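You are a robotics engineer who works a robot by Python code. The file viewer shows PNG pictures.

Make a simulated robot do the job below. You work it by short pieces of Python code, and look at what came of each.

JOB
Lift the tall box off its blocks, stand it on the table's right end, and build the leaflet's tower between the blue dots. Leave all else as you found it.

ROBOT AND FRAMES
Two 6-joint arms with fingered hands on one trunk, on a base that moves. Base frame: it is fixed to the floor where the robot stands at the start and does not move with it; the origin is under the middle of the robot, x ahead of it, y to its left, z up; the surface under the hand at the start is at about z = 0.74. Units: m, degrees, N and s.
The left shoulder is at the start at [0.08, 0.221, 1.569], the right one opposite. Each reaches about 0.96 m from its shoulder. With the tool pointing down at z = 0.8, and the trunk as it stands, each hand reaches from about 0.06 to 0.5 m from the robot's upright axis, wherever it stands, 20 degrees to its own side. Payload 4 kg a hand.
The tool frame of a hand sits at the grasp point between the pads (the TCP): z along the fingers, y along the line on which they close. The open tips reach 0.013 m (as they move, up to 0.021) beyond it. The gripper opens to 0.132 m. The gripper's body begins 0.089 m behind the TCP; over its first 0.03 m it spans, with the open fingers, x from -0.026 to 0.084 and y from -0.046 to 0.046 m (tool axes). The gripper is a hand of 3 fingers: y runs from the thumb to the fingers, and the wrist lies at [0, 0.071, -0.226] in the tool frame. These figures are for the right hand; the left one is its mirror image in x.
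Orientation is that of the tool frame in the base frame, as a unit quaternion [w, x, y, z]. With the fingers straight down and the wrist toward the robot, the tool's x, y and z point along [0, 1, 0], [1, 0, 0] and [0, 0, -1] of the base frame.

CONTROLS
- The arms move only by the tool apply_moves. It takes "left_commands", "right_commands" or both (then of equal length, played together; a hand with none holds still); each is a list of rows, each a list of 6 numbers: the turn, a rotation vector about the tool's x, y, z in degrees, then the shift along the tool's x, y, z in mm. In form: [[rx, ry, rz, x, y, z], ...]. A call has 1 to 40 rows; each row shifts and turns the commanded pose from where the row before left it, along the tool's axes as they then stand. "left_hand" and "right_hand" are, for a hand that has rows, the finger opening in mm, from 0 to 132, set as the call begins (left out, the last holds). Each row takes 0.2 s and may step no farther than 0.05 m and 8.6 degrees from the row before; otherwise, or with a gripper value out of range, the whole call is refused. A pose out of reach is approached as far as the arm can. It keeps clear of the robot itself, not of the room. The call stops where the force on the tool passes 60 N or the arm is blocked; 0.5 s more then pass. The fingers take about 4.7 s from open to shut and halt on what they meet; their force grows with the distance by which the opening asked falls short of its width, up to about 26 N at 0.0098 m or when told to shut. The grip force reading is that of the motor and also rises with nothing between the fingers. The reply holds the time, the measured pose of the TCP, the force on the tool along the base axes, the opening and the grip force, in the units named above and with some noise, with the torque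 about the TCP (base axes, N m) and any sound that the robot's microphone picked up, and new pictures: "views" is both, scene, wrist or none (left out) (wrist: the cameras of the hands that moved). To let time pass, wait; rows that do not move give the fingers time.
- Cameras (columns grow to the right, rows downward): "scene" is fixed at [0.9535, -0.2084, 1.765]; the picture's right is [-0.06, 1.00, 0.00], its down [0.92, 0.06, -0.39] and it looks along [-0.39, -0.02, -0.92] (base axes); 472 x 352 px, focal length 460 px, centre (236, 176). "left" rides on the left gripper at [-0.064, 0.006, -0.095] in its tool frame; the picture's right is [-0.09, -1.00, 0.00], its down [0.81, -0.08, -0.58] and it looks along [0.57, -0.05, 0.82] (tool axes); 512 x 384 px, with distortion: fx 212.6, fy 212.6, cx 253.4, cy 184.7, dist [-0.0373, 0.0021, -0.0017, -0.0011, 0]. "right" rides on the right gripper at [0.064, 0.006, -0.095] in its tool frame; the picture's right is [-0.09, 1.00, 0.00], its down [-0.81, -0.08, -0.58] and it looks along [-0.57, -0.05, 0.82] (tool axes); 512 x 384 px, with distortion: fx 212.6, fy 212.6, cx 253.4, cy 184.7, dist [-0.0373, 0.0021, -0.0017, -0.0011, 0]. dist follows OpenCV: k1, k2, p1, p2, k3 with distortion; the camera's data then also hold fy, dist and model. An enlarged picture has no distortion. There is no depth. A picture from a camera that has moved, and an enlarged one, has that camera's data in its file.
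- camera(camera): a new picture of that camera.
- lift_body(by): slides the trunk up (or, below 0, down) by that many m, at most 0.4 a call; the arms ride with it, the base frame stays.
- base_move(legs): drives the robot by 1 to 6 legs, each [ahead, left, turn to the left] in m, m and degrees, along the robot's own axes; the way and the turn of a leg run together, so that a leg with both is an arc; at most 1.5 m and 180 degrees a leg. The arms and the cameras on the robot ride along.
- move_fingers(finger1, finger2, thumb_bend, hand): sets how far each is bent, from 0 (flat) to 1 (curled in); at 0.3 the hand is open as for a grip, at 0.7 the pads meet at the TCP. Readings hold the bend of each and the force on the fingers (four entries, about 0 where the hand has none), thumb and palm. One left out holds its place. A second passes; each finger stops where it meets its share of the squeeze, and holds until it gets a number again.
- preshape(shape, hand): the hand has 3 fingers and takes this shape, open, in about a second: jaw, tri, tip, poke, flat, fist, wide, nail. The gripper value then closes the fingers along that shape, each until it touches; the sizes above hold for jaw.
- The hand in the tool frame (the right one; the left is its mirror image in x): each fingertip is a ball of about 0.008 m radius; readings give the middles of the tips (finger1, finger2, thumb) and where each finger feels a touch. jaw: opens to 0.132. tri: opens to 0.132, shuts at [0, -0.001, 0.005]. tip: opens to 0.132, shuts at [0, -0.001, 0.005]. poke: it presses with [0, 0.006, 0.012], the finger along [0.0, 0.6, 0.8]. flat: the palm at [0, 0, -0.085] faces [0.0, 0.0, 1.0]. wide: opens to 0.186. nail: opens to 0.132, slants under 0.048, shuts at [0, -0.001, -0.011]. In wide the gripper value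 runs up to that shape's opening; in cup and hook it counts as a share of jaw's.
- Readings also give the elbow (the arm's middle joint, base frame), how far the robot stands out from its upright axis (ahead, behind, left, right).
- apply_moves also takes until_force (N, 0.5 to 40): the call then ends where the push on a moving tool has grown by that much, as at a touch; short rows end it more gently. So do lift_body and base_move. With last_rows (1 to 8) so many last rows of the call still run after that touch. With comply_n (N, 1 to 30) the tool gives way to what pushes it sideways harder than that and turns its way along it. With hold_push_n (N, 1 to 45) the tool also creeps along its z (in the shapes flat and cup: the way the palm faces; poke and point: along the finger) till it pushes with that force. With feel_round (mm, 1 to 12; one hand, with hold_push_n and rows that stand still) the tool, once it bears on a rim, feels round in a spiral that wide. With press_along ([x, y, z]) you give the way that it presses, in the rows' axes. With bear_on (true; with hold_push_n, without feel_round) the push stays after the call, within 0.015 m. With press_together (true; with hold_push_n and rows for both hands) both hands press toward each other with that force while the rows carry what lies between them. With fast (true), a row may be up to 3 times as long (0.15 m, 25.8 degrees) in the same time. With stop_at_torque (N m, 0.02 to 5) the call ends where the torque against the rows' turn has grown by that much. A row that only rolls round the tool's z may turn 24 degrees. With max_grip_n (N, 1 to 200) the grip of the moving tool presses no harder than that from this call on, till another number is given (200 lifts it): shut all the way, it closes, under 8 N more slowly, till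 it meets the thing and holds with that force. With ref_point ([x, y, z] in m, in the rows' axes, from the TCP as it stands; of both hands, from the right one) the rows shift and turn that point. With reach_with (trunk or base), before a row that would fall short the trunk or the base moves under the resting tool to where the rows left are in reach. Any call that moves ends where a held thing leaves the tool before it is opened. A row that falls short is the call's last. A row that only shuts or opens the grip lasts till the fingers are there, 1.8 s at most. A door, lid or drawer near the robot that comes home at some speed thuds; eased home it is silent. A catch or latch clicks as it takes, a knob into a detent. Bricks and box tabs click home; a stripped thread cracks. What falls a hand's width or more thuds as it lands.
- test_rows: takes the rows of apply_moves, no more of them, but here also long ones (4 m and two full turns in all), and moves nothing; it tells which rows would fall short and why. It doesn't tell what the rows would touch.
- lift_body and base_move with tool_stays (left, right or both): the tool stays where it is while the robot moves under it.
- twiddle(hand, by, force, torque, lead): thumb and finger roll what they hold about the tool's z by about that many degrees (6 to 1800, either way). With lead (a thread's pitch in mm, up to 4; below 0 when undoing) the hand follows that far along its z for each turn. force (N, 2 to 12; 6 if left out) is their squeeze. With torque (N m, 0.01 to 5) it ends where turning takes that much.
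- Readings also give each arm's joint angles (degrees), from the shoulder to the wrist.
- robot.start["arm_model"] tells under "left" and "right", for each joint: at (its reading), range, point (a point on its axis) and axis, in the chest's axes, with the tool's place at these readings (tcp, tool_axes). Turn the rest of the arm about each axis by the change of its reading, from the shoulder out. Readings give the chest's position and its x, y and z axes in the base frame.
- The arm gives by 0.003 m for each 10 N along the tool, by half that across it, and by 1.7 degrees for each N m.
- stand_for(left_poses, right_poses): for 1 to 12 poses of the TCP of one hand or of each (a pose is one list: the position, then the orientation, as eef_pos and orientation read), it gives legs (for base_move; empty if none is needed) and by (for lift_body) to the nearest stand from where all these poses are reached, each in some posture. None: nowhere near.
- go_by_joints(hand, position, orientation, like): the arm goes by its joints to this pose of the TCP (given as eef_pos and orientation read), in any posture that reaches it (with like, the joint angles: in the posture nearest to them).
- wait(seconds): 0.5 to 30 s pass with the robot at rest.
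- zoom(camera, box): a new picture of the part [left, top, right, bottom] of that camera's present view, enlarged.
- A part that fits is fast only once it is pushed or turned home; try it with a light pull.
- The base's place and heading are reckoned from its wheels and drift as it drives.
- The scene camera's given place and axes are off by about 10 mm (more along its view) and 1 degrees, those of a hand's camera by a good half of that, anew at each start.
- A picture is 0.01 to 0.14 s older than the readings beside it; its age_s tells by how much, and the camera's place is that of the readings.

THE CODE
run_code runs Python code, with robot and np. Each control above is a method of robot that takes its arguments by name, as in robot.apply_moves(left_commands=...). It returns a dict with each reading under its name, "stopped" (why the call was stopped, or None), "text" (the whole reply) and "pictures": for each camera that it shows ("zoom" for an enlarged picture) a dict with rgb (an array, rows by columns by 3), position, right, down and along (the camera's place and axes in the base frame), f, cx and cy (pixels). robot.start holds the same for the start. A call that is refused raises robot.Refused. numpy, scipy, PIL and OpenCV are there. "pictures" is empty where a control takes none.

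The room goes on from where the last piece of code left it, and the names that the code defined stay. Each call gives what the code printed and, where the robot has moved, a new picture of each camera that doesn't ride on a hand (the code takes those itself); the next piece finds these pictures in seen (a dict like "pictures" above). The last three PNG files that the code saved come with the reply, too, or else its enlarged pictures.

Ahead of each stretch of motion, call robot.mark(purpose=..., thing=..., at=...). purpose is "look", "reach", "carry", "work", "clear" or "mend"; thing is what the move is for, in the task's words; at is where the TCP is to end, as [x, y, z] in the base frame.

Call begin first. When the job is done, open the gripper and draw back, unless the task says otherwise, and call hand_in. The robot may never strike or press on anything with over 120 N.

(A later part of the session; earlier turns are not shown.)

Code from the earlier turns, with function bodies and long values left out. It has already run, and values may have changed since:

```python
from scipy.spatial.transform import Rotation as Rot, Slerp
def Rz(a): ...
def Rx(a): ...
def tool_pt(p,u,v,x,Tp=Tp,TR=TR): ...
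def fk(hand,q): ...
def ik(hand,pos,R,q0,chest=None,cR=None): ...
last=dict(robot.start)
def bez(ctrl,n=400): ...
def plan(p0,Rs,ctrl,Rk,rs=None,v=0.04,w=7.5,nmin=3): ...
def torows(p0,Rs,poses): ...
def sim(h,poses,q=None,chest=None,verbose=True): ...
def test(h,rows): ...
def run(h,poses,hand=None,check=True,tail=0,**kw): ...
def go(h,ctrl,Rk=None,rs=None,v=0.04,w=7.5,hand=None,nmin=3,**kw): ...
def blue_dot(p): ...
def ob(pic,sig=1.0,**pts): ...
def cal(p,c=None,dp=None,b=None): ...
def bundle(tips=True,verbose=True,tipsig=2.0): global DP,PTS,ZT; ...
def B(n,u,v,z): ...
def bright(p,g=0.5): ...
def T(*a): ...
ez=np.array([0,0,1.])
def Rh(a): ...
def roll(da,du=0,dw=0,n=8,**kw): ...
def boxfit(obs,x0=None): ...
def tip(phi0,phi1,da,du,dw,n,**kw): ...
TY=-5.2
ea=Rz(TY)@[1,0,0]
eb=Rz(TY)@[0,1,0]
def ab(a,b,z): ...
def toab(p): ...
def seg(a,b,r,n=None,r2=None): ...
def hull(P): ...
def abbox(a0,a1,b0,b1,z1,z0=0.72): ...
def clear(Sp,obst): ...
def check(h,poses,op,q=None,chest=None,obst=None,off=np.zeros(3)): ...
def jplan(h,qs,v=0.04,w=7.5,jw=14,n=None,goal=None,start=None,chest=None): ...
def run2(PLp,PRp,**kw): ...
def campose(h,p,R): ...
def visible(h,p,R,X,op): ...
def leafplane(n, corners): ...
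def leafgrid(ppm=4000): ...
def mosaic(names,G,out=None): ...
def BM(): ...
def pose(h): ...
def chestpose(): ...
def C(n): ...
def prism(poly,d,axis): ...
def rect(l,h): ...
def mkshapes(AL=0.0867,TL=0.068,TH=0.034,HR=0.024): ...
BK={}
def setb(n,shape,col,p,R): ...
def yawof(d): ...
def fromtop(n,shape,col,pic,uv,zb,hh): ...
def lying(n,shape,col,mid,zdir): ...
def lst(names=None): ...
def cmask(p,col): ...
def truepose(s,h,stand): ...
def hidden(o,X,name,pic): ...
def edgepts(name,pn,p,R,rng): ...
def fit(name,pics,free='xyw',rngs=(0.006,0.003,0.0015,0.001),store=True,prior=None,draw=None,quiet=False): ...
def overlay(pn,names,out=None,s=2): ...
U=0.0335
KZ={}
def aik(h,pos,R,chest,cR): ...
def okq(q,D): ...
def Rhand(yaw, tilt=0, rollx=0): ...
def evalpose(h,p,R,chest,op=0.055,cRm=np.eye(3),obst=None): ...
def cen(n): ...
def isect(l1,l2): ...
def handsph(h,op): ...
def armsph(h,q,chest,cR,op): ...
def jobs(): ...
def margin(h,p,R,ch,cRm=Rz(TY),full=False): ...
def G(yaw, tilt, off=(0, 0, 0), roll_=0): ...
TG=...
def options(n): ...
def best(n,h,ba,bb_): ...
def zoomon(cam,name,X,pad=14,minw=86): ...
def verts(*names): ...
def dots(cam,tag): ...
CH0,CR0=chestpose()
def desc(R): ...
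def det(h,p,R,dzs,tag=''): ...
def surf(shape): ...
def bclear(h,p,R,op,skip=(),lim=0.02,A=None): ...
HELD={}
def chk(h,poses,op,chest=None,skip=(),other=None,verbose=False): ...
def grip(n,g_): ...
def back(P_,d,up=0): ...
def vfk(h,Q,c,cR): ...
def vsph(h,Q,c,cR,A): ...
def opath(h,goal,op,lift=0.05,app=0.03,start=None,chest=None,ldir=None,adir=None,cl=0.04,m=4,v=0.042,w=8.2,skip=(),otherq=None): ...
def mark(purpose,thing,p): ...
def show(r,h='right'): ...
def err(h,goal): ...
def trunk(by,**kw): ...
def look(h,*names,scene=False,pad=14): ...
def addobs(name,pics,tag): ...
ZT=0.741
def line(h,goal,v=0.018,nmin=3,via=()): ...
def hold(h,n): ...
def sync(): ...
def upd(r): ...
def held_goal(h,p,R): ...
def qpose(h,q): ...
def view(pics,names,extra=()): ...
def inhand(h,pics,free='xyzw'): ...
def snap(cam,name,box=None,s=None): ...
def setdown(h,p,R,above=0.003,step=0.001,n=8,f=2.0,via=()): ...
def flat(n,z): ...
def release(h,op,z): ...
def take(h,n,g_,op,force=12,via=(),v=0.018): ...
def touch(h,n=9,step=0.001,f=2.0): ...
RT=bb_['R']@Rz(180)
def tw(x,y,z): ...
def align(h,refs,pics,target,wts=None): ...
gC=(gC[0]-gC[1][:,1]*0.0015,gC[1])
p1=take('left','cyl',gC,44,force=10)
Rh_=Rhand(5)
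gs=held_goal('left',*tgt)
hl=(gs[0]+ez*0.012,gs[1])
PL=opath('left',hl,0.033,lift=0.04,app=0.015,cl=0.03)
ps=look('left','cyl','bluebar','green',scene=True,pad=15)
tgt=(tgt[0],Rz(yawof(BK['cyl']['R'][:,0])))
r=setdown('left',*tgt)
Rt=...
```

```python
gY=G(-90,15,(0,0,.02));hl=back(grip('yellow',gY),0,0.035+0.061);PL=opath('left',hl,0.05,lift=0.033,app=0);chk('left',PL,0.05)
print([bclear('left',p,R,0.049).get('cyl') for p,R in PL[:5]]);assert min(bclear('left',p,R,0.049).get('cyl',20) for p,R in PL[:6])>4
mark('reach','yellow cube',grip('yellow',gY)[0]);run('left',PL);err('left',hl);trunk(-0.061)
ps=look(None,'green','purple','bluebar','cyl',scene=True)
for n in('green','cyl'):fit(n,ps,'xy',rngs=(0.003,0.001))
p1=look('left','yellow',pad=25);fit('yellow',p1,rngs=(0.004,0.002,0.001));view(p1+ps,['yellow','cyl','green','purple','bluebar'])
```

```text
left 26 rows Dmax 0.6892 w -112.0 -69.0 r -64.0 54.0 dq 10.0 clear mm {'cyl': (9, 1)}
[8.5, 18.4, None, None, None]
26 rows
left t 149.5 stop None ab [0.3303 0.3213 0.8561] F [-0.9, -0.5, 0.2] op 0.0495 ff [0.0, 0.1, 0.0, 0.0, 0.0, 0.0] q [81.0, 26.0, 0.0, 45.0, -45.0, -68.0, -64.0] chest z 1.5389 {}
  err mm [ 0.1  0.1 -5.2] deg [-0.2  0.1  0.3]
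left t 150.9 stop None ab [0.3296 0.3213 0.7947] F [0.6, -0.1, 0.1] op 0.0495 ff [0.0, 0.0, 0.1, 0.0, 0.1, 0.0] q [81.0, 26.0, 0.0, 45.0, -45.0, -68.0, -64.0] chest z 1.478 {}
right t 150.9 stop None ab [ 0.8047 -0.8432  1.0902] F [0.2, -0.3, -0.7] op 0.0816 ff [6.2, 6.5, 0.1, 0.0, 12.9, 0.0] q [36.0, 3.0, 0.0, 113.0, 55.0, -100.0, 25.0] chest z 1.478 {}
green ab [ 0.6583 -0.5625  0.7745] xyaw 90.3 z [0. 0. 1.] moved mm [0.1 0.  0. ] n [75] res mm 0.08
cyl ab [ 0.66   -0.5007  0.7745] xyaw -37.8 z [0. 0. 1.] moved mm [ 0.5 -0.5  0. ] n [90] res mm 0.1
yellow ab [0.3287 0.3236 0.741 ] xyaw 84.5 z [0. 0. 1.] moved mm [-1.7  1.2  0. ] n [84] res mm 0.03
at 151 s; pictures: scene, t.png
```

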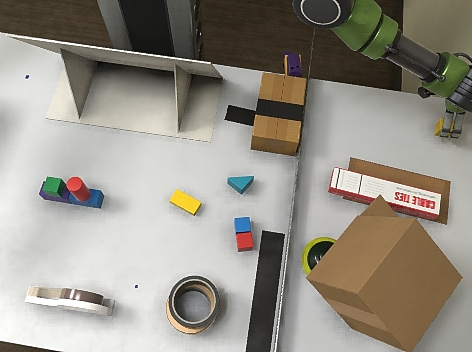

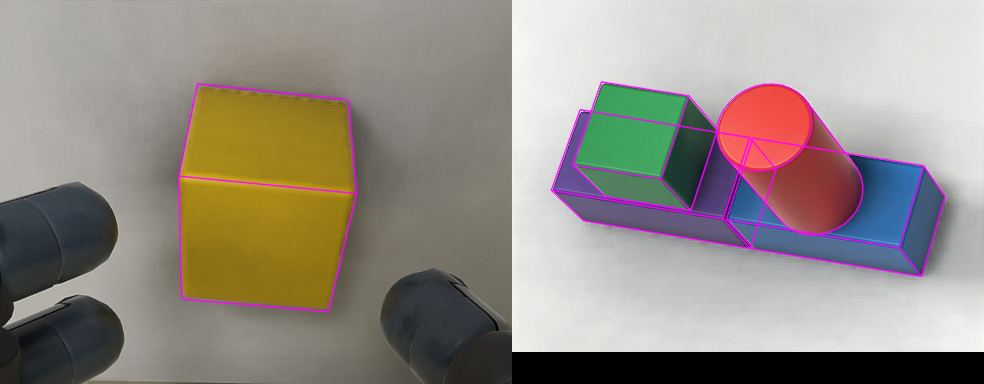

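```python
p1=take('left','yellow',gY,48);assert 0.025<last['left_opening']<0.035
tgt=(tw(*TG['yellow']),RT@Rz(180));gs=held_goal('left',*tgt);hl=(gs[0]+ez*0.018,gs[1])
PL=opath('left',hl,0.033,lift=0.03,app=0.012,cl=0.04,m=5);chk('left',PL,0.033);chk('left',PL[-6:]+[gs],0.048,verbose=True)
```

```text
left 4 rows Dmax 0.712 w -67.0 -61.0 r -62.0 -56.0 dq 5.0 clear mm {'table': (9, 4)}
4 rows
left t 152.4 stop None ab [0.3294 0.3227 0.7667] F [0.3, 0.0, 0.7] op 0.048 ff [0.1, 0.1, 0.1, 0.1, 0.0, 0.1] q [81.0, 32.0, 0.0, 30.0, -48.0, -61.0, -57.0] chest z 1.478 {}
  err mm [0.8 0.3 1.4] deg [-0.2  0.  -0.2]
left t 153.8 stop None ab [0.3292 0.3225 0.7665] F [-0.5, 0.0, 0.3] op 0.0312 ff [6.1, 5.4, 0.0, 0.0, 11.5, 0.0] q [81.0, 32.0, 0.0, 30.0, -48.0, -61.0, -57.0] chest z 1.478 {'left_mean force': [-0.06, -0.12, 0.07]}
[[-0.0107, 0.0159, 0.0047], [0.0119, 0.0179, 0.0049], [0.0001, -0.0171, 0.0032]]
yellow ab [0.3302 0.3238 0.741 ] xyaw 83.3 z [0. 0. 1.] moved mm [1.5 0.2 0. ] n [82] res mm 0.17
  in tool [-4.7  0.8 24.4]
left 29 rows Dmax 0.7063 w -114.0 -64.0 r -62.0 53.0 dq 13.0 clear mm {'table': (17, 1), 'stand': (16, 19), 'held-table': (8, 1), 'held-green': (18, 29)}
1 [ 0.7222 -0.4814  0.9097] [ -28.   14.    0.   86.   19. -114.   50.]
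2 [ 0.7236 -0.5222  0.9075] [ -33.   20.    0.   77.   19. -114.   53.]
3 [ 0.71   -0.5562  0.8915] [ -37.   26.    0.   64.   19. -114.   53.]
4 [ 0.6856 -0.5704  0.8697] [ -40.   31.    0.   52.   19. -113.   52.]
5 [ 0.6671 -0.5693  0.8561] [ -41.   33.    0.   44.   19. -113.   50.]
6 [ 0.6586 -0.5647  0.8508] [ -41.   34.    0.   41.   19. -114.   50.]
7 [ 0.6586 -0.5647  0.8328] [ -41.   37.    0.   33.   18. -109.   48.]
left 7 rows Dmax 0.7087 w -114.0 -109.0 r 48.0 53.0 dq 13.0 clear mm {'held-green': (0, 7), 'green': (15, 7)}
at 154 s; pictures: scene, 296_zoom.png
```

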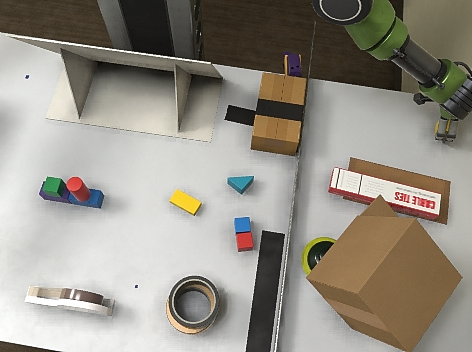

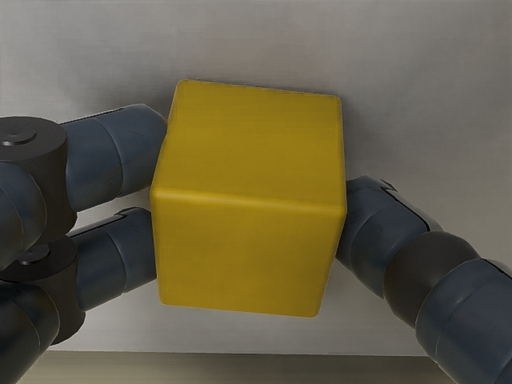

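```python
def ease(P_,deg,h='left'):
    c,cR=chestpose();d=(P_[0]-(cR@KZ[h]['pts'][1]+c))*[1,1,0];ax=np.cross(d,ez);ax/=np.linalg.norm(ax);return P_[0],Rot.from_rotvec(ax*np.radians(deg)).as_matrix()@P_[1]
hl=ease((gs[0]+ez*0.017,gs[1]),5)
PL=opath('left',hl,0.033,lift=0.03,app=0.008,cl=0.04,m=5);chk('left',PL,0.033);chk('left',PL[-4:],0.033,verbose=True)
mark('carry','yellow cube',gs[0]);run('left',PL);err('left',hl)
ps=look('left','yellow','green','cyl','purple',scene=True,pad=12);fit('yellow',ps,'xyzuvw',store=False);align('left',['green'],ps,tgt);view(ps,['yellow','cyl','green','purple','bluebar'])
```

```text
left 29 rows Dmax 0.7063 w -114.0 -63.0 r -62.0 53.0 dq 14.0 clear mm {'table': (17, 1), 'stand': (21, 21), 'held-table': (8, 1), 'held-green': (15, 29)}
1 [ 0.683  -0.5672  0.9008] [ -40.   19.    0.   77.   18. -113.   53.]
2 [ 0.6751 -0.5754  0.8741] [ -41.   25.    0.   63.   19. -113.   52.]
3 [ 0.665  -0.5702  0.8567] [ -41.   28.    0.   55.   19. -113.   50.]
4 [ 0.6586 -0.5647  0.8498] [ -41.   29.    0.   52.   19. -114.   50.]
left 4 rows Dmax 0.6788 w -114.0 -113.0 r 50.0 53.0 dq 14.0 clear mm {'held-green': (15, 4)}
29 rows
left t 160.8 stop None ab [ 0.6586 -0.5661  0.8478] F [-0.3, -0.7, -0.9] op 0.0312 ff [5.5, 5.1, 0.0, 0.0, 10.5, 0.0] q [-42.0, 27.0, 0.0, 54.0, 19.0, -114.0, 50.0] chest z 1.4788 {}
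  err mm [-0.  -1.4 -2. ] deg [ 0.2 -0.3 -0.2]
yellow ab [ 0.6604 -0.5659  0.8239] xyaw 90.5 z [-0.063  0.037  0.997] moved mm [-0.4 -0.2  0.6] n [82, 56] res mm 0.08
yellow ab [ 0.6605 -0.5658  0.8233] xyaw 90.2 z [-0.07   0.055  0.996] moved mm [-0.3  0.   0. ] n [82] res mm 0.14
green ab [ 0.6583 -0.5621  0.7745] xyaw 90.3 z [0. 0. 1.] moved mm [0.  0.4 0. ] n [46] res mm 0.09
yellow ab [ 0.6604 -0.5665  0.8233] xyaw 91.0 z [-0.071  0.054  0.996] moved mm [-0.4 -0.7  0. ] n [56] res mm 0.08
green ab [ 0.6583 -0.5627  0.7745] xyaw 90.3 z [0. 0. 1.] moved mm [ 0.1 -0.2  0. ] n [46] res mm 0.08
to go mm [array([ -1.1,   3.2, -15.3]), array([ -1. ,   3.3, -15.3])] turn [ 3.1  4.  -0.6]
at 161 s; pictures: scene, t.png
```

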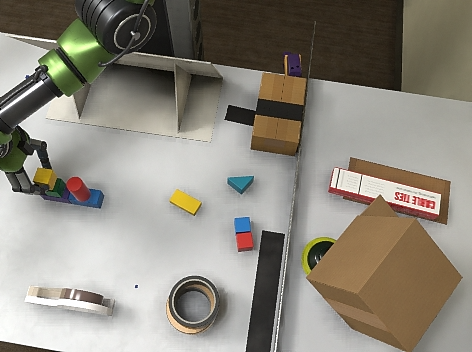

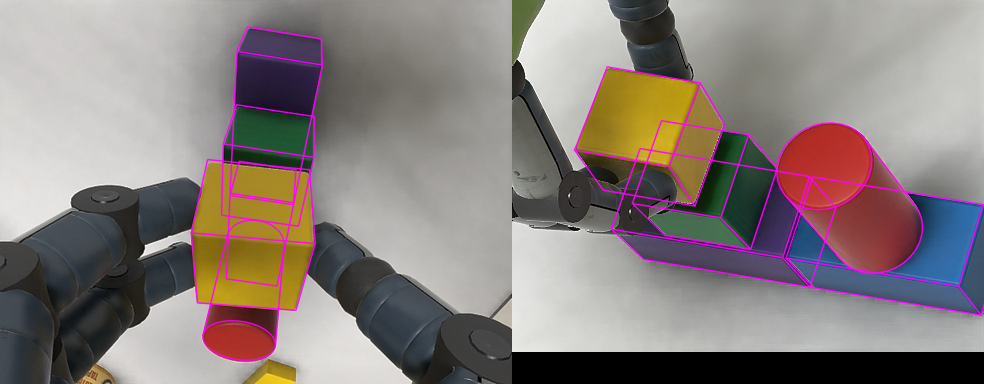

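```python
tgt=((tgt[0]+BK['green']['p']+ez*U)/2,tgt[1])
r=setdown('left',*tgt);assert r['stopped'];release('left',52,ZT+2*U)
for a in(0.70,0.76):
    for yaw in(-20,-60):
        for e_ in(10,25):det('left',*ease((ab(a,-0.30,0.88),Rhand(yaw)),e_),(0.09,),f'{a} {e_}')
```

```text
4 rows
left t 162.1 stop None ab [ 0.6582 -0.5633  0.8358] F [-0.5, -0.2, 0.7] op 0.0312 ff [5.7, 5.0, 0.1, 0.0, 10.7, 0.1] q [-41.0, 34.0, 0.0, 40.0, 18.0, -112.0, 48.0] chest z 1.4788 {}
  err mm [-0.3  0.6  3. ] deg [-0.  -0.   0.4]
8 rows
left t 163.7 stop stopped in row 5 (left hand): the force on the tool changed by as much ab [ 0.6598 -0.5638  0.8326] F [-0.1, -0.3, 1.1] op 0.0312 ff [5.7, 5.1, 0.1, 0.0, 10.7, 0.0] q [-41.0, 34.0, 0.0, 39.0, 18.0, -111.0, 48.0] chest z 1.4788 {}
  err mm [ 1.3  0.2 -0.2] deg [-0.1 -0.1  0.4]
left t 165.0 stop None ab [ 0.6597 -0.5641  0.8327] F [0.6, -0.2, 0.1] op 0.0512 ff [0.0, 0.0, 0.1, 0.1, 0.1, 0.0] q [-41.0, 34.0, 0.0, 39.0, 18.0, -111.0, 48.0] chest z 1.4788 {'left_mean force': [-0.1, -0.02, 0.15]}
0.7 10 y-20: [0.09 e90 w-126 r-13 c9] 
0.7 25 y-21: [0.09 e101 w-113 r-10 c8] 
0.7 10 y-60: [0.09 e93 w-115 r-50 c11] 
0.7 25 y-63: [0.09 e102 w-102 r-41 c11] 
0.76 10 y-20: [0.09 e77 w-123 r-13 c28] 
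0.76 25 y-21: [0.09 e90 w-111 r-11 c9] 
0.76 10 y-60: [0.09 e82 w-112 r-51 c19] 
0.76 25 y-63: [0.09 e92 w-100 r-42 c9]
at 165 s; pictures: scene
```

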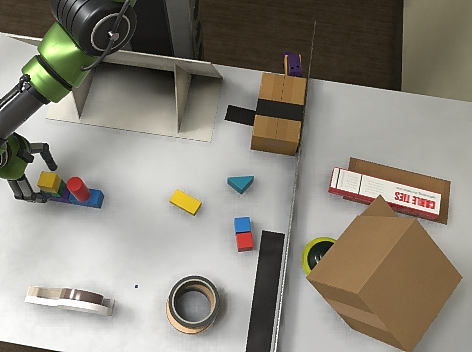

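```python
wl=ease((ab(0.77,-0.22,0.89),Rhand(-45)),16)
PL=opath('left',wl,0.052,lift=0.028,app=0,cl=0.04);chk('left',PL,0.052)
print([bclear('left',p,R,0.051) for p,R in PL[:4]])
tgtA=(tw(*TG['arch']),RT.copy());gsr=held_goal('right',*tgtA);print(desc(gsr[1]));hr=(gsr[0]+ez*0.015,gsr[1])
PR=opath('right',hr,0.085,lift=0,app=0.03,cl=0.045,otherq=aik('left',*wl,*chestpose())[0],v=0.035);PR=[pose('right')]*5+PR;chk('right',PR,0.085,other=PL);chk('right',[gsr],0.1,other=[wl],verbose=True)
```

```text
left 23 rows Dmax 0.7182 w -112.0 -108.0 r -45.0 90.0 dq 14.0 clear mm {'stand': (26, 19), 'yellow': (7, 1)}
[{'yellow': 6.9}, {'yellow': 6.8}, {}, {}]
y-91
right 22 rows Dmax 0.6925 w -111.0 -100.0 r 25.0 119.0 dq 10.0 clear mm {'arm': (17, 15), 'yellow': (16, 22), 'held-yellow': (15, 22), 'held-cyl': (15, 22)}
1 [ 0.6664 -0.5284  0.8623] [ -10.   31.    0.   38.   49. -102.  114.]
right 1 rows Dmax 0.7023 w -102.0 -102.0 r 114.0 114.0 dq 0 clear mm {'yellow': (3, 1), 'cyl': (14, 1), 'held-yellow': (-1, 1), 'held-cyl': (0, 1)}
at 165 s; pictures: none, as the robot has not moved
```

```python
c,cR=chestpose();p0,Rs=pose('left');I=lambda P_:aik('left',*P_,c,cR)[0]
qs=[I((p0,Rs)),I(ease((p0+ez*0.02-eb*0.008,Rs),5)),I(ease((p0+ez*0.06-eb*0.012+ea*0.01,Rs),18)),np.array([-22,10,0,88,0,-109,10]),I(wl)];print(np.round(qs))
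PL=jplan('left',qs,v=0.04,w=8,goal=wl);chk('left',PL,0.052,verbose=True);print([bclear('left',p,R,0.051) for p,R in PL[:4]])
PR=PR[5:];PR=[pose('right')]*3+PR;chk('right',PR,0.085,other=PL)
```

```text
[[ -41.   36.    0.   36.   18. -110.   48.]
 [ -42.   29.    0.   52.   19. -114.   50.]
 [ -41.   19.    0.   75.   19. -115.   50.]
 [ -22.   10.    0.   88.    0. -109.   10.]
 [  -3.   10.    0.   86.  -29. -111.  -45.]]
1 [ 0.6609 -0.5672  0.8373] [ -41.   34.    0.   40.   18. -111.   48.]
2 [ 0.6643 -0.5711  0.8477] [ -41.   30.    0.   49.   18. -112.   49.]
3 [ 0.6777 -0.5664  0.8644] [ -40.   24.    0.   63.   17. -114.   47.]
4 [ 0.7026 -0.5441  0.8764] [ -37.   20.    0.   72.   14. -113.   40.]
5 [ 0.727  -0.5145  0.8828] [ -33.   17.    0.   78.   10. -112.   32.]
6 [ 0.748  -0.4821  0.8869] [ -29.   14.    0.   81.    6. -111.   23.]
7 [ 0.7654 -0.4475  0.8897] [ -25.   13.    0.   83.    2. -111.   14.]
8 [ 0.7785 -0.4109  0.8913] [ -21.   12.    0.   85.   -3. -110.    5.]
9 [ 0.7869 -0.373   0.8919] [ -17.   11.    0.   86.   -8. -110.   -5.]
10 [ 0.79   -0.3343  0.8916] [ -14.   11.    0.   86.  -14. -110.  -15.]
11 [ 0.7881 -0.2955  0.8909] [ -10.   10.    0.   87.  -19. -110.  -25.]
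12 [ 0.7812 -0.2572  0.8901] [  -6.   10.    0.   87.  -24. -110.  -35.]
13 [ 0.7742 -0.2323  0.8899] [  -4.   10.    0.   87.  -27. -110.  -42.]
14 [ 0.77 -0.22  0.89] [  -3.   10.    0.   86.  -29. -111.  -45.]
left 14 rows Dmax 0.6995 w -114.0 -110.0 r -45.0 49.0 dq 13.0 clear mm {'rolls': (27, 11), 'green': (20, 1), 'yellow': (5, 3)}
[{'green': 19.6, 'yellow': 7.9}, {'yellow': 4.2}, {'yellow': 4.8}, {'yellow': 13.6}]
right 20 rows Dmax 0.6925 w -111.0 -100.0 r 25.0 119.0 dq 10.0 clear mm {'yellow': (16, 20), 'held-yellow': (15, 20), 'held-cyl': (15, 20)}
at 165 s; pictures: none, as the robot has not moved
```

```python
qs[1][5]=-111;qs[2][5]=-113;PL=jplan('left',qs,v=0.04,w=8,goal=wl);print([bclear('left',p,R,0.062) for p,R in PL[:4]])
mark('carry','arch',gsr[0]);run2(PL,PR,left_hand=66);err('right',hr)
ps=look('right','arch','yellow','cyl','green',scene=True,pad=10)
fit('yellow',ps[1:]);fit('arch',ps[:1],'xyzuvw',store=False);fit('arch',ps,'xyzuvw',store=False);view(ps,['arch','yellow','cyl','green','purple','bluebar'])
```

```text
[{'yellow': 11.4}, {'yellow': 4.8}, {'yellow': 1.6}, {'yellow': 11.1}]
left t 170.0 stop None ab [ 0.7703 -0.2194  0.89  ] F [-0.4, 0.1, 0.6] op 0.0654 ff [0.0, 0.0, 0.0, 0.0, 0.0, 0.0] q [-3.0, 10.0, 0.0, 88.0, -29.0, -111.0, -45.0] chest z 1.4786 {}
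right t 170.0 stop None ab [ 0.6673 -0.5277  0.8799] F [0.2, 0.9, 0.3] op 0.0808 ff [6.4, 6.5, 0.0, 0.0, 12.8, 0.0] q [-10.0, 27.0, 0.0, 48.0, 50.0, -106.0, 119.0] chest z 1.4786 {}
  err mm [0.9 0.6 2.6] deg [ 0.1 -0.1 -0. ]
yellow ab [ 0.6637 -0.5617  0.808 ] xyaw 94.3 z [0. 0. 1.] moved mm [3.6 1.3 0. ] n [10] res mm 0.06
arch ab [ 0.6613 -0.5297  0.8595] xyaw -90.1 z [-0.01  0.    1.  ] moved mm [0.9 1.7 0.6] n [174] res mm 0.24
arch ab [ 0.6602 -0.5293  0.8594] xyaw -90.5 z [-0.009  0.     1.   ] moved mm [-0.2  2.1  0.5] n [173, 93] res mm 0.18
at 170 s; pictures: scene, t.png
```

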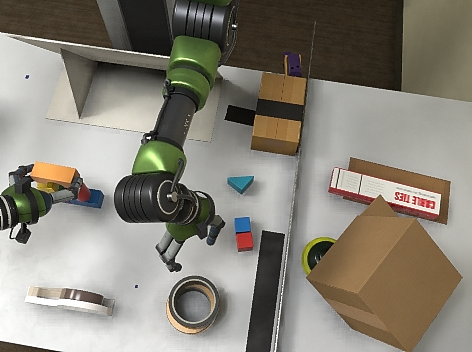

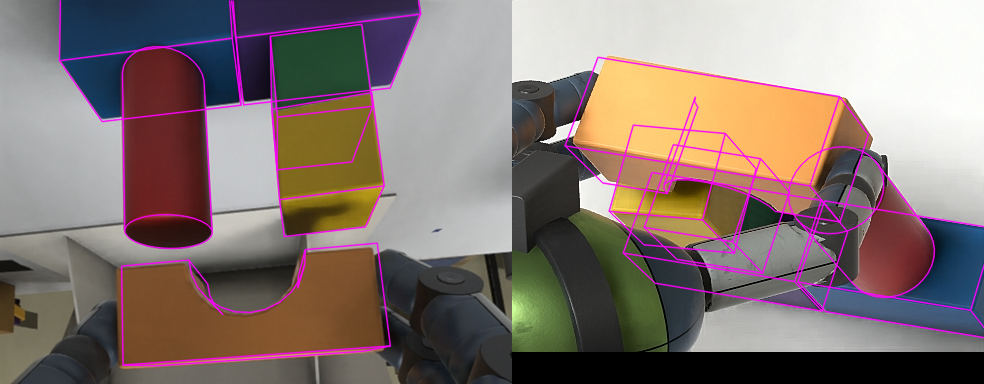

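```python
p2=look('right','yellow','green','cyl',pad=10)
for n in('green','cyl','purple','bluebar'):fit(n,ps[:1] if n in('purple','bluebar') else p2,store=False,rngs=(0.003,0.0015,0.001))
fit('yellow',p2);fit('yellow',p2,'xyzw',store=False);fit('green',p2,'xyzw',store=False);fit('cyl',p2,'xyz',store=False)
overlay(p2[0],[],'t',2);
```

```text
green ab [ 0.6592 -0.5627  0.7745] xyaw 91.2 z [0. 0. 1.] moved mm [ 0.9 -0.2  0. ] n [40] res mm 0.06
cyl ab [ 0.6605 -0.5004  0.7745] xyaw -37.9 z [0. 0. 1.] moved mm [0.5 0.3 0. ] n [90] res mm 0.19
purple ab [ 0.6606 -0.566   0.741 ] xyaw 90.3 z [0. 0. 1.] moved mm [1.3 0.3 0. ] n [42] res mm 0.21
bluebar ab [ 0.6601 -0.4979  0.741 ] xyaw 90.4 z [0. 0. 1.] moved mm [0.9 0.1 0. ] n [57] res mm 0.11
yellow ab [ 0.6639 -0.562   0.808 ] xyaw 95.9 z [0. 0. 1.] moved mm [ 0.2 -0.4  0. ] n [84] res mm 0.14
yellow ab [ 0.6647 -0.5618  0.8086] xyaw 95.8 z [0. 0. 1.] moved mm [0.8 0.2 0.6] n [84] res mm 0.02
green ab [ 0.6591 -0.5634  0.7744] xyaw 93.9 z [0. 0. 1.] moved mm [ 0.8 -0.9 -0.1] n [39] res mm 0.12
cyl ab [ 0.6613 -0.5007  0.7753] xyaw -37.8 z [0. 0. 1.] moved mm [ 1.3 -0.   0.8] n [90] res mm 0.09
at 170 s; pictures: t.png
```

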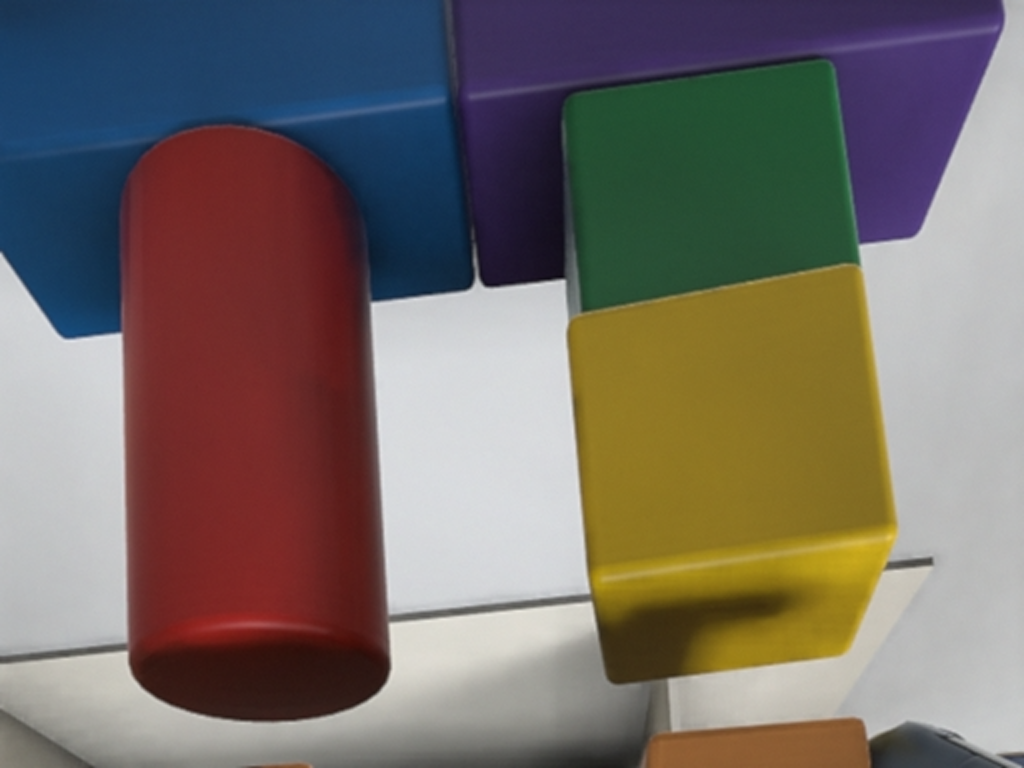

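```python
BK['yellow']['p']=BK['yellow']['p']-ea*0.0009-eb*0.0002
fit('arch',ps,'xyzuvw');hold('right','arch')
Rm=RT@Rx(33);edge=np.array([0,-U/2,U])
def push_pose(y):return held_goal('right',tw(0.025,y,2.45*U)-Rm@edge,Rm)
pre=push_pose(U/2+0.012);fin=push_pose(U/2-0.0007);p0,Rs=pose('right')
PR=plan(p0,Rs,[p0+ea*0.04+ez*0.005,pre[0]+ea*0.008+ez*0.03,pre[0]],[pre[1]],v=0.018,w=6);chk('right',PR,0.081);chk('right',[pre,fin],0.081,verbose=True)
```

```text
arch ab [ 0.6602 -0.5293  0.8594] xyaw -90.5 z [-0.009  0.     1.   ] moved mm [-0.2  2.1  0.5] n [173, 93] res mm 0.18
right 8 rows Dmax 0.6876 w -105.0 -90.0 r 100.0 118.0 dq 4.0 clear mm {'stand': (34, 8), 'disp': (31, 7), 'yellow': (19, 1), 'held-yellow': (8, 8), 'held-cyl': (10, 3), 'held-green': (19, 8)}
1 [ 0.7157 -0.5553  0.8251] [ -8.  15.   0.  68.  42. -90. 100.]
2 [ 0.703  -0.5553  0.8251] [ -8.  12.   0.  71.  42. -90. 101.]
right 2 rows Dmax 0.6376 w -90.0 -90.0 r 100.0 101.0 dq 3.0 clear mm {'stand': (30, 2), 'disp': (31, 1), 'held-green': (8, 2), 'held-yellow': (-5, 2), 'held-cyl': (6, 2), 'yellow': (20, 2), 'cyl': (18, 2)}
at 170 s; pictures: none, as the robot has not moved
```

```python
mark('mend','yellow cube',fin[0]);run('right',PR);err('right',pre)
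ps=look('right','arch','yellow','cyl','green','purple',scene=True,pad=8)
for pn in ps:
    fit('arch',[pn],store=False,rngs=(0.003,0.0015,0.001))
    for n in('cyl','purple','bluebar','yellow'):fit(n,[pn],'xy',store=False,rngs=(0.003,0.0015,0.001))
fit('arch',ps,'xyzuvw',store=False)
view(ps,['arch','yellow','cyl','green','purple','bluebar'])
```

```text
8 rows
right t 172.1 stop None ab [ 0.7143 -0.5547  0.8238] F [-0.8, 0.1, -0.5] op 0.0808 ff [6.3, 6.5, 0.1, 0.0, 12.9, 0.0] q [-8.0, 14.0, 0.0, 69.0, 41.0, -90.0, 101.0] chest z 1.4786 {}
  err mm [-1.4  0.6 -1.3] deg [-0.4  0.1  0.2]
arch ab [ 0.7196 -0.5562  0.8028] xyaw -89.7 z [-0.543  0.002  0.84 ] moved mm [ 0.3 -0.1  0. ] n [164] res mm 0.22
cyl ab [ 0.66   -0.5003  0.7745] xyaw -37.8 z [0. 0. 1.] moved mm [0.1 0.4 0. ] n [52] res mm 0.06
purple ab [ 0.6594 -0.5663  0.741 ] xyaw 90.0 z [0. 0. 1.] moved mm [0. 0. 0.] n [0] res mm 0.0
bluebar ab [ 0.6598 -0.4981  0.741 ] xyaw 90.2 z [0. 0. 1.] moved mm [ 0.6 -0.1  0. ] n [23] res mm 0.01
yellow ab [ 0.6635 -0.5616  0.808 ] xyaw 95.9 z [0. 0. 1.] moved mm [0.5 0.6 0. ] n [52] res mm 0.05
arch ab [ 0.7196 -0.5571  0.8028] xyaw -90.3 z [-0.543  0.009  0.84 ] moved mm [ 0.3 -1.1  0. ] n [51] res mm 0.09
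cyl ab [ 0.66   -0.5007  0.7745] xyaw -37.8 z [0. 0. 1.] moved mm [ 0.  -0.1  0. ] n [90] res mm 0.18
purple ab [ 0.6603 -0.5663  0.741 ] xyaw 90.0 z [0. 0. 1.] moved mm [0.9 0.  0. ] n [1] res mm 0.0
bluebar ab [ 0.6592 -0.4981  0.741 ] xyaw 90.2 z [0. 0. 1.] moved mm [-0.  -0.1  0. ] n [20] res mm 0.04
yellow ab [ 0.6634 -0.562   0.808 ] xyaw 95.9 z [0. 0. 1.] moved mm [0.4 0.3 0. ] n [52] res mm 0.06
arch ab [ 0.7198 -0.5566  0.803 ] xyaw -90.2 z [-0.541 -0.001  0.841] moved mm [ 0.5 -0.5  0.3] n [155, 51] res mm 0.17
at 172 s; pictures: scene, t.png
```

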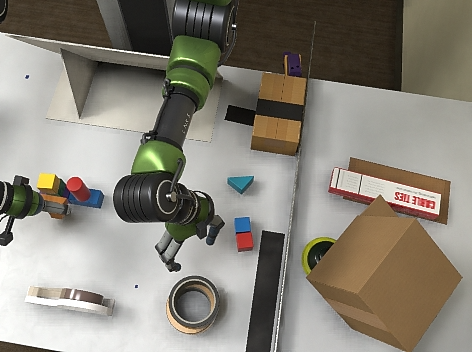

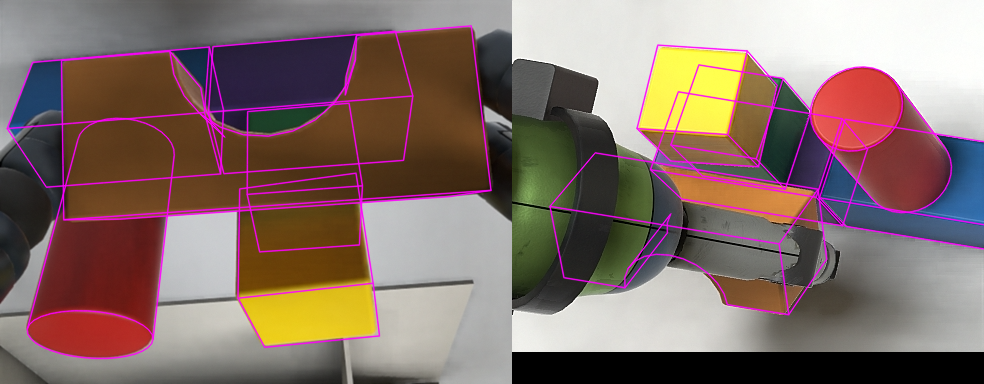

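```python
p0,Rs=pose('right');run('right',line('right',(p0-ea*0.012,Rs),v=0.003))
ps=look('right','arch','yellow','cyl','green','purple',scene=True,pad=8)
for pn in ps:
    fit('yellow',[pn]);fit('cyl',[pn],'xy',store=False,rngs=(0.003,0.001))
view(ps,['arch','yellow','cyl'])
```

```text
7 rows
right t 173.7 stop None ab [ 0.7018 -0.5543  0.8219] F [-0.1, 0.2, -1.1] op 0.0808 ff [6.3, 6.6, 0.1, 0.0, 12.8, 0.0] q [-8.0, 12.0, 0.0, 72.0, 41.0, -90.0, 101.0] chest z 1.4786 {}
yellow ab [ 0.6579 -0.5614  0.808 ] xyaw 90.0 z [0. 0. 1.] moved mm [-5.   0.8  0. ] n [46] res mm 0.04
cyl ab [ 0.6592 -0.5006  0.7745] xyaw -37.8 z [0. 0. 1.] moved mm [-0.7  0.1  0. ] n [33] res mm 0.03
yellow ab [ 0.6586 -0.5616  0.808 ] xyaw 89.9 z [0. 0. 1.] moved mm [ 0.7 -0.1  0. ] n [28] res mm 0.02
cyl ab [ 0.6599 -0.5007  0.7745] xyaw -37.8 z [0. 0. 1.] moved mm [-0. -0.  0.] n [89] res mm 0.27
at 174 s; pictures: scene, t.png
```

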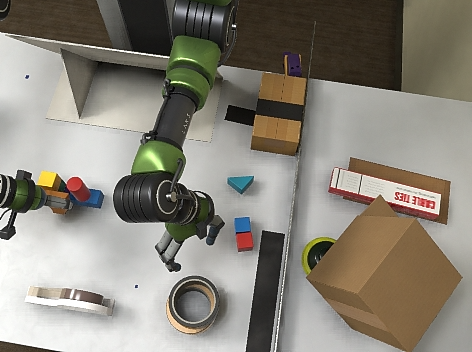

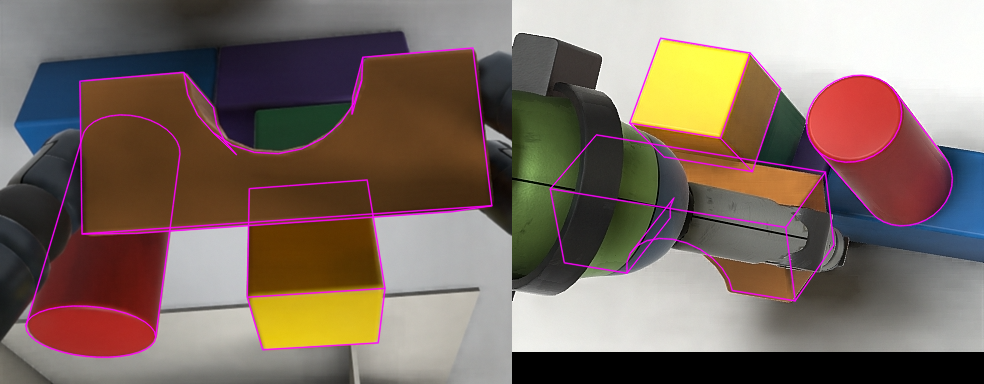

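```python
gsr=held_goal('right',*tgtA);hr=(gsr[0]+ez*0.011,gsr[1]);p0,Rs=pose('right')
PR=plan(p0,Rs,[p0+ea*0.015+ez*0.005,p0+ea*0.02+ez*0.035,hr[0]+ea*0.035+ez*0.012,hr[0]],[hr[1]],v=0.018,w=6);chk('right',PR,0.081)
mark('carry','arch',gsr[0]);run('right',PR);err('right',hr)
ps=look('right','arch','yellow','cyl','green',scene=True,pad=10)
fit('arch',ps,'xyzuvw');hold('right','arch');align('right',['cyl','yellow'],ps,tgtA);fit('green',ps[:1],store=False);view(ps,['arch','yellow','cyl','green'])
```

```text
right 8 rows Dmax 0.6977 w -105.0 -91.0 r 101.0 116.0 dq 5.0 clear mm {'stand': (34, 1), 'disp': (28, 2), 'held-green': (13, 1), 'held-yellow': (5, 1), 'held-cyl': (9, 1), 'yellow': (11, 8), 'cyl': (20, 8)}
8 rows
right t 175.8 stop None ab [ 0.6661 -0.5302  0.8734] F [0.9, 0.0, -0.2] op 0.0808 ff [6.3, 6.5, 0.0, 0.0, 12.8, 0.1] q [-10.0, 28.0, 0.0, 45.0, 49.0, -105.0, 117.0] chest z 1.4786 {}
  err mm [-0.7  0.2  0.7] deg [-0.1 -0.1 -0.4]
arch ab [ 0.6603 -0.5321  0.8535] xyaw -90.2 z [-0.004  0.     1.   ] moved mm [ 1.4 -0.4  0.1] n [173, 78] res mm 0.19
arch ab [ 0.6604 -0.5321  0.8535] xyaw -89.4 z [-0.004  0.     1.   ] moved mm [ 0.2 -0.   0. ] n [173] res mm 0.2
cyl ab [ 0.6593 -0.5001  0.7745] xyaw -37.8 z [0. 0. 1.] moved mm [-0.6  0.6  0. ] n [92] res mm 0.12
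yellow ab [ 0.6568 -0.5613  0.808 ] xyaw 89.9 z [0. 0. 1.] moved mm [-1.8  0.3  0. ] n [77] res mm 0.11
arch ab [ 0.6603 -0.532   0.8535] xyaw -90.2 z [-0.004  0.     1.   ] moved mm [0.  0.1 0. ] n [78] res mm 0.16
cyl ab [ 0.6609 -0.501   0.7745] xyaw -37.8 z [0. 0. 1.] moved mm [ 1.  -0.4  0. ] n [39] res mm 0.19
yellow ab [ 0.6581 -0.5612  0.808 ] xyaw 89.9 z [0. 0. 1.] moved mm [-0.6  0.4  0. ] n [29] res mm 0.08
to go mm [array([ -2.4,   0.4, -12. ]), array([ -0.8,  -0.1, -12. ])] turn [ 0.   0.3 -0.1]
green ab [ 0.6574 -0.5627  0.7745] xyaw 92.6 z [0. 0. 1.] moved mm [-0.9 -0.2  0. ] n [45] res mm 0.09
at 176 s; pictures: scene, t.png
```

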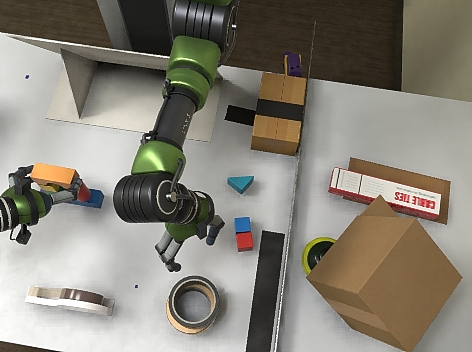

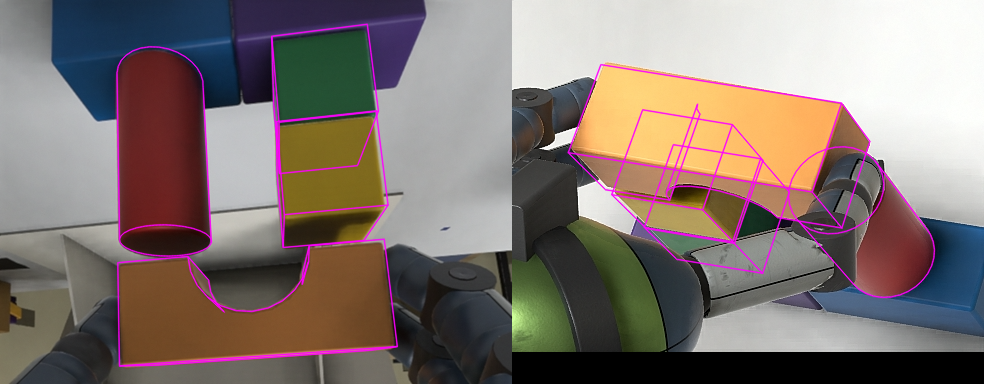

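```python
BK['arch']['p']=BK['arch']['p']-ea*0.0005;hold('right','arch')
r=setdown('right',*tgtA,above=0.0025,step=0.0006,n=12,f=1.6);assert r['stopped']
ps=look('right','arch','yellow','cyl','green',scene=True,pad=10);fit('arch',ps,'xyzuvw');hold('right','arch');view(ps,[])
```

```text
3 rows
right t 176.8 stop None ab [ 0.6653 -0.531   0.8638] F [0.1, -0.5, 0.4] op 0.0808 ff [6.4, 6.5, 0.0, 0.0, 12.9, 0.0] q [-10.0, 29.0, 0.0, 41.0, 49.0, -104.0, 115.0] chest z 1.4786 {}
  err mm [-0.  -1.2  2.2] deg [0.4 0.4 0.2]
12 rows
right t 178.5 stop stopped in row 6 (right hand): the force on the tool changed by as muc ab [ 0.6655 -0.5309  0.8622] F [-0.6, -0.2, 0.4] op 0.0808 ff [6.3, 6.5, 0.1, 0.0, 12.9, 0.1] q [-10.0, 30.0, 0.0, 40.0, 49.0, -104.0, 115.0] chest z 1.4786 {}
  err mm [ 0.1 -1.1  0.6] deg [0.3 0.4 0.2]
arch ab [ 0.6585 -0.5323  0.843 ] xyaw -90.0 z [ 0.028 -0.006  1.   ] moved mm [-1.   0.3  0. ] n [151, 82] res mm 0.21
at 179 s; pictures: scene, t.png
```

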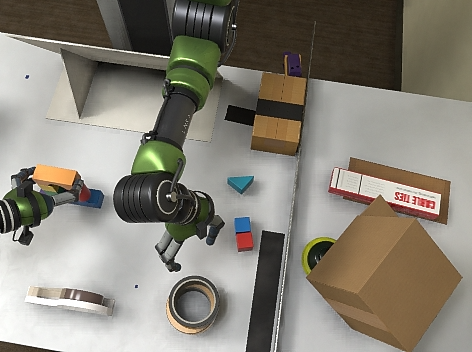

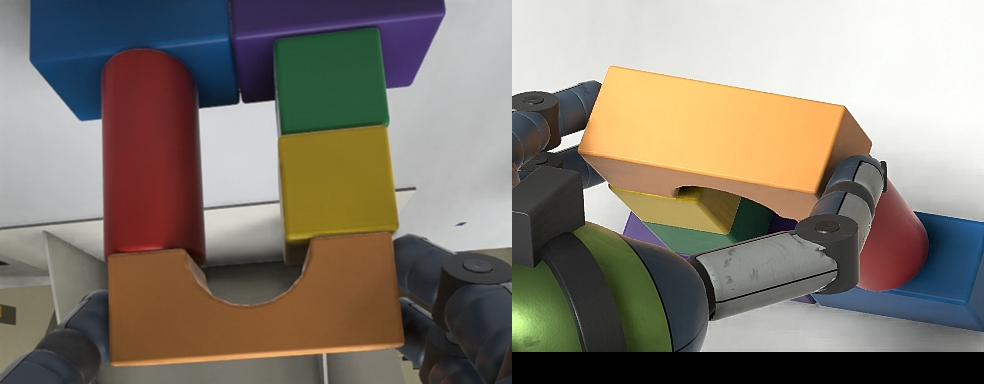

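```python
release('right',108,ZT+3*U)
trunk(0.09)
ps=look(None,'arch','purple','bluebar',scene=True)
for n in('arch','yellow','green','cyl'):fit(n,ps,rngs=(0.003,0.001),store=n=='arch')
view(ps,['arch','yellow','cyl','green'])
for y in(-90,0,180):
    g_=G(y,0,(0,0,.0115));det('left',*grip('plank',g_),(-0.015,0,0.02),'pick plank');det('left',tw(*TG['plank'])+RT@Rz(180)@g_[0],RT@Rz(180)@g_[1],(-0.015,0,0.02),'  place')
b=BK['roof'];Rf=Rz(yawof(b['R'][:,0]));pf=b['p']*[1,1,0]+ez*ZT-b['R'][:,2]*U/2
for t in(-15,0,15):
    g_=G(-90,t,(0,0,.013));det('left',pf+Rf@g_[0],Rf@g_[1],(-0.015,0,0.02),f'pick roof {t}')
    for k in(180,0):det('left',tw(*TG['roof'])+RT@Rz(k)@g_[0],RT@Rz(k)@g_[1],(-0.015,0,0.02),'  place')
```

```text
right t 179.7 stop None ab [ 0.6655 -0.531   0.8621] F [0.4, 0.0, -0.4] op 0.1087 ff [0.1, 0.0, 0.1, 0.0, 0.1, 0.1] q [-10.0, 30.0, 0.0, 40.0, 49.0, -104.0, 115.0] chest z 1.4786 {'right_mean force': [0.22, 0.07, -0.07]}
left t 181.6 stop None ab [ 0.7711 -0.2186  0.9813] F [0.6, -0.1, -0.3] op 0.0654 ff [0.0, 0.0, 0.2, 0.1, 0.0, 0.0] q [-3.0, 10.0, 0.0, 88.0, -29.0, -111.0, -45.0] chest z 1.5684 {}
right t 181.6 stop None ab [ 0.6666 -0.5307  0.9521] F [-0.7, 0.8, 0.2] op 0.1084 ff [0.0, 0.1, 0.0, 0.1, 0.0, 0.1] q [-10.0, 30.0, 0.0, 40.0, 49.0, -104.0, 115.0] chest z 1.5684 {}
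arch ab [ 0.6581 -0.533   0.8415] xyaw -91.0 z [0. 0. 1.] moved mm [-0.3 -0.1  0. ] n [79] res mm 0.14
yellow ab [ 0.6581 -0.5616  0.808 ] xyaw 90.4 z [0. 0. 1.] moved mm [-0.6  0.   0. ] n [18] res mm 0.04
green ab [ 0.6578 -0.5625  0.7745] xyaw 89.4 z [0. 0. 1.] moved mm [-0.5  0.   0. ] n [28] res mm 0.12
cyl ab [ 0.6605 -0.5007  0.7745] xyaw -25.4 z [0. 0. 1.] moved mm [ 0.6 -0.   0. ] n [76] res mm 0.09
pick plank y-20: [-0.015 e21 w-84 r-9 c80] [0 e35 w-92 r-10 c64] [0.02 e46 w-98 r-11 c42] 
  place y0: [-0.015 e44 w-104 r33 c131] [0 e50 w-108 r35 c116] [0.02 e56 w-112 r36 c98] 
pick plank y70: [-0.015 e42 w-76 r47 c55] [0 e49 w-80 r49 c43] [0.02 e57 w-84 r52 c28] 
  place y90: [-0.015 e72 w-62 r108 c93] [0 e76 w-64 r110 c84] [0.02 e80 w-67 r112 c69] 
pick plank y-110: [-0.015 e52 w-62 r-67 c31] [0 e58 w-65 r-70 c22] [0.02 e64 w-68 r-74 c11] 
  place y-90: [-0.015 e48 w-102 r-43 c116] [0 e53 w-105 r-45 c109] [0.02 e59 w-108 r-47 c93] 
pick roof -15 y14: [-0.015 e45 w-94 r-21 c5] [0 e52 w-99 r-21 c5] [0.02 e60 w-103 r-21 c5] 
  place y0: [-0.015 e58 w-107 r24 c116] [0 e62 w-110 r25 c103] [0.02 e67 w-113 r28 c87] 
  place y180: [-0.015 e67 w-68 r-122 c84] [0 e71 w-70 r-124 c80] [0.02 e75 w-72 r-127 c77] 
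pick roof 0 y14: [-0.015 e51 w-95 r-4 c15] [0 e57 w-98 r-4 c15] [0.02 e64 w-103 r-5 c12] 
  place y0: [-0.015 e51 w-109 r35 c131] [0 e55 w-112 r36 c117] [0.02 e60 w-115 r38 c100] 
  place y180: [-0.015 e79 w-57 r-123 c87] [0 e82 w-60 r-125 c83] [0.02 e86 w-63 r-127 c73] 
pick roof 15 y14: [-0.015 e48 w-94 r14 c28] [0 e54 w-98 r13 c20] [0.02 e61 w-103 r12 c10] 
  place y0: [-0.015 e29 w-105 r43 c138] [0 e38 w-110 r45 c138] [0.02 e45 w-115 r46 c119] 
  place y180: [-0.015 e84 w-44 r-126 c79] [0 e87 w-47 r-127 c76] [0.02 e91 w-50 r-129 c67]
at 182 s; pictures: scene, t.png
```

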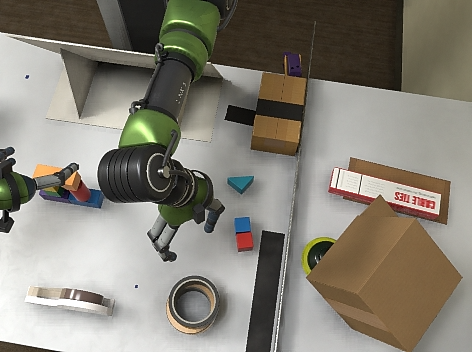

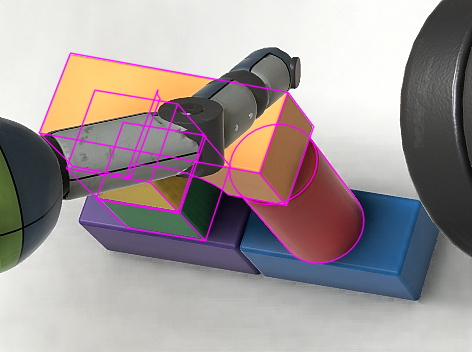

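```python
g_=G(180,-15,(0,-.002,.0135));R=RT@g_[1];print('cam side',toab(R[:,0]),'z',toab(R[:,2]))
det('right',tw(*TG['half'])+RT@g_[0],R,(-0.018,0,0.02),'place half R')
c0_=CH0.copy()
for sh_ in(0.06,0.12):
    CH0=c0_-eb*sh_;det('right',tw(*TG['half'])+RT@g_[0],R,(-0.018,0,0.02),f'  base -{sh_}')
CH0=c0_
g_=G(0,15,(0,-.002,.0135));det('left',tw(*TG['half'])+RT@g_[0],RT@g_[1],(0,0.02,0.04),'place half L')
b=BK['half'];pc=b['p']+b['R']@[0,0.006,0.012];yh=yawof(-b['R'][:,2])-TY
for t in(-25,-15,0):
    for ro in(0,10,20):det('right',pc,Rhand(yh,t,ro),(0.08,0.1,0.12,0.14,0.16),f'pick half t{t} ro{ro}')
for a in(0.76,0.80):
    det('right',ab(a,-0.72,0.768),Rhand(180,0,42),(0,0.02,0.04,0.06),f'tip {a}');det('right',ab(a-.02,-0.72,0.758),Rhand(90,-15),(0,0.02,0.04),'  regrip')
det('right',ab(0.70,-0.38,0.76),Rhand(180,-15),(0,0.02,0.04,0.06),'stage R');det('left',ab(0.70,-0.38,0.758),Rhand(-90,15),(0,0.02,0.04),'stage L')
```

```text
cam side [-0.9659 -0.0015 -0.2588] z [ 0.2588  0.0004 -0.9659]
place half R y90: [-0.018 e55 w-82 r-30 c28] [0 e61 w-85 r-32 c23] [0.02 e68 w-89 r-35 c13] 
  base -0.06 y90: [-0.018 e44 w-83 r-24 c37] [0 e52 w-87 r-26 c27] [0.02 e59 w-91 r-29 c17] 
  base -0.12 y90: [-0.018 e17 w-76 r-14 c55] [0 e35 w-85 r-20 c38] [0.02 e46 w-91 r-23 c27] 
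place half L y-90: [0 e32 w-85 r-18 c41] [0.02 e43 w-90 r-22 c29] [0.04 e51 w-95 r-25 c24] 
pick half t-25 ro0 y143: [0.1 e22 w-14 r-108 c55] [0.12 e37 w-22 r-120 c41] [0.14 e45 w-27 r-124 c19] [0.16 e52 w-32 r-126 c8] 
pick half t-25 ro10 y138: [0.1 e32 w-18 r-73 c31] [0.12 e43 w-21 r-89 c22] [0.14 e50 w-25 r-98 c-6] [0.16 e56 w-29 r-105 c-20] 
pick half t-25 ro20 y134: [0.1 e31 w-26 r-42 c26] [0.12 e42 w-26 r-58 c16] [0.14 e50 w-28 r-69 c-13] [0.16 e57 w-30 r-78 c-38] 
pick half t-15 ro0 y143: [0.12 e30 w-29 r-111 c54] [0.14 e40 w-34 r-118 c45] [0.16 e48 w-39 r-121 c32] 
pick half t-15 ro10 y140: [0.1 e24 w-26 r-77 c41] [0.12 e38 w-30 r-92 c38] [0.14 e46 w-33 r-100 c15] [0.16 e53 w-37 r-106 c3] 
pick half t-15 ro20 y137: [0.1 e24 w-32 r-53 c22] [0.12 e38 w-33 r-69 c22] [0.14 e47 w-35 r-79 c-2] [0.16 e53 w-37 r-86 c-17] 
pick half t0 ro0 y143: [0.16 e29 w-45 r-114 c34] 
pick half t0 ro10 y143: [0.14 e29 w-42 r-97 c25] [0.16 e39 w-46 r-105 c25] 
pick half t0 ro20 y143: [0.14 e32 w-44 r-83 c10] [0.16 e42 w-46 r-92 c10] 
tip 0.76 y180: [0.02 e34 w-44 r7 c-5] [0.04 e46 w-37 r9 c-10] [0.06 e55 w-31 r11 c-9] 
  regrip y90: [0 e37 w-56 r-46 c58] [0.02 e47 w-60 r-52 c37] [0.04 e55 w-63 r-56 c18] 
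tip 0.8 y180: [0.04 e36 w-39 r7 c-5] [0.06 e48 w-32 r9 c-23] 
  regrip y90: [0.02 e32 w-56 r-47 c60] [0.04 e44 w-61 r-54 c41] 
stage R y180: [0 e20 w-14 r-72 c69] [0.02 e38 w-20 r-101 c42] [0.04 e48 w-25 r-110 c27] [0.06 e55 w-29 r-116 c8] 
stage L y-90: [0 e31 w-69 r-30 c56] [0.02 e43 w-75 r-35 c39] [0.04 e52 w-79 r-39 c22]
at 182 s; pictures: none, as the robot has not moved
```

```python
import inspect
print(TG); print(BK.keys()); 
for k,v in BK.items(): print(k, type(v))
r=robot.camera(camera='scene')
from PIL import Image
Image.fromarray(r['pictures']['scene']['rgb']).resize((944,704)).save('s.png')
```

```text
{'bluebar': (-0.034, 0, 0), 'purple': (0.034, 0, 0), 'green': (0.0308, 0, 0.0335), 'cyl': (-0.0308, 0, 0.0335), 'yellow': (0.0308, 0, 0.067), 'arch': (0, 0, 0.1005), 'plank': (0, 0, 0.134), 'roof': (0, 0, 0.15075), 'pair': (0, -0.036000000000000004, 0), 'half': (0, -0.036000000000000004, 0.0335)}
dict_keys(['green', 'bluecube', 'plank', 'redcube', 'yellow', 'purple', 'bluebar', 'cyl', 'arch', 'roof', 'half'])
green <class 'dict'>
bluecube <class 'dict'>
plank <class 'dict'>
redcube <class 'dict'>
yellow <class 'dict'>
purple <class 'dict'>
bluebar <class 'dict'>
cyl <class 'dict'>
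arch <class 'dict'>
roof <class 'dict'>
half <class 'dict'>
at 182 s; pictures: s.png
```

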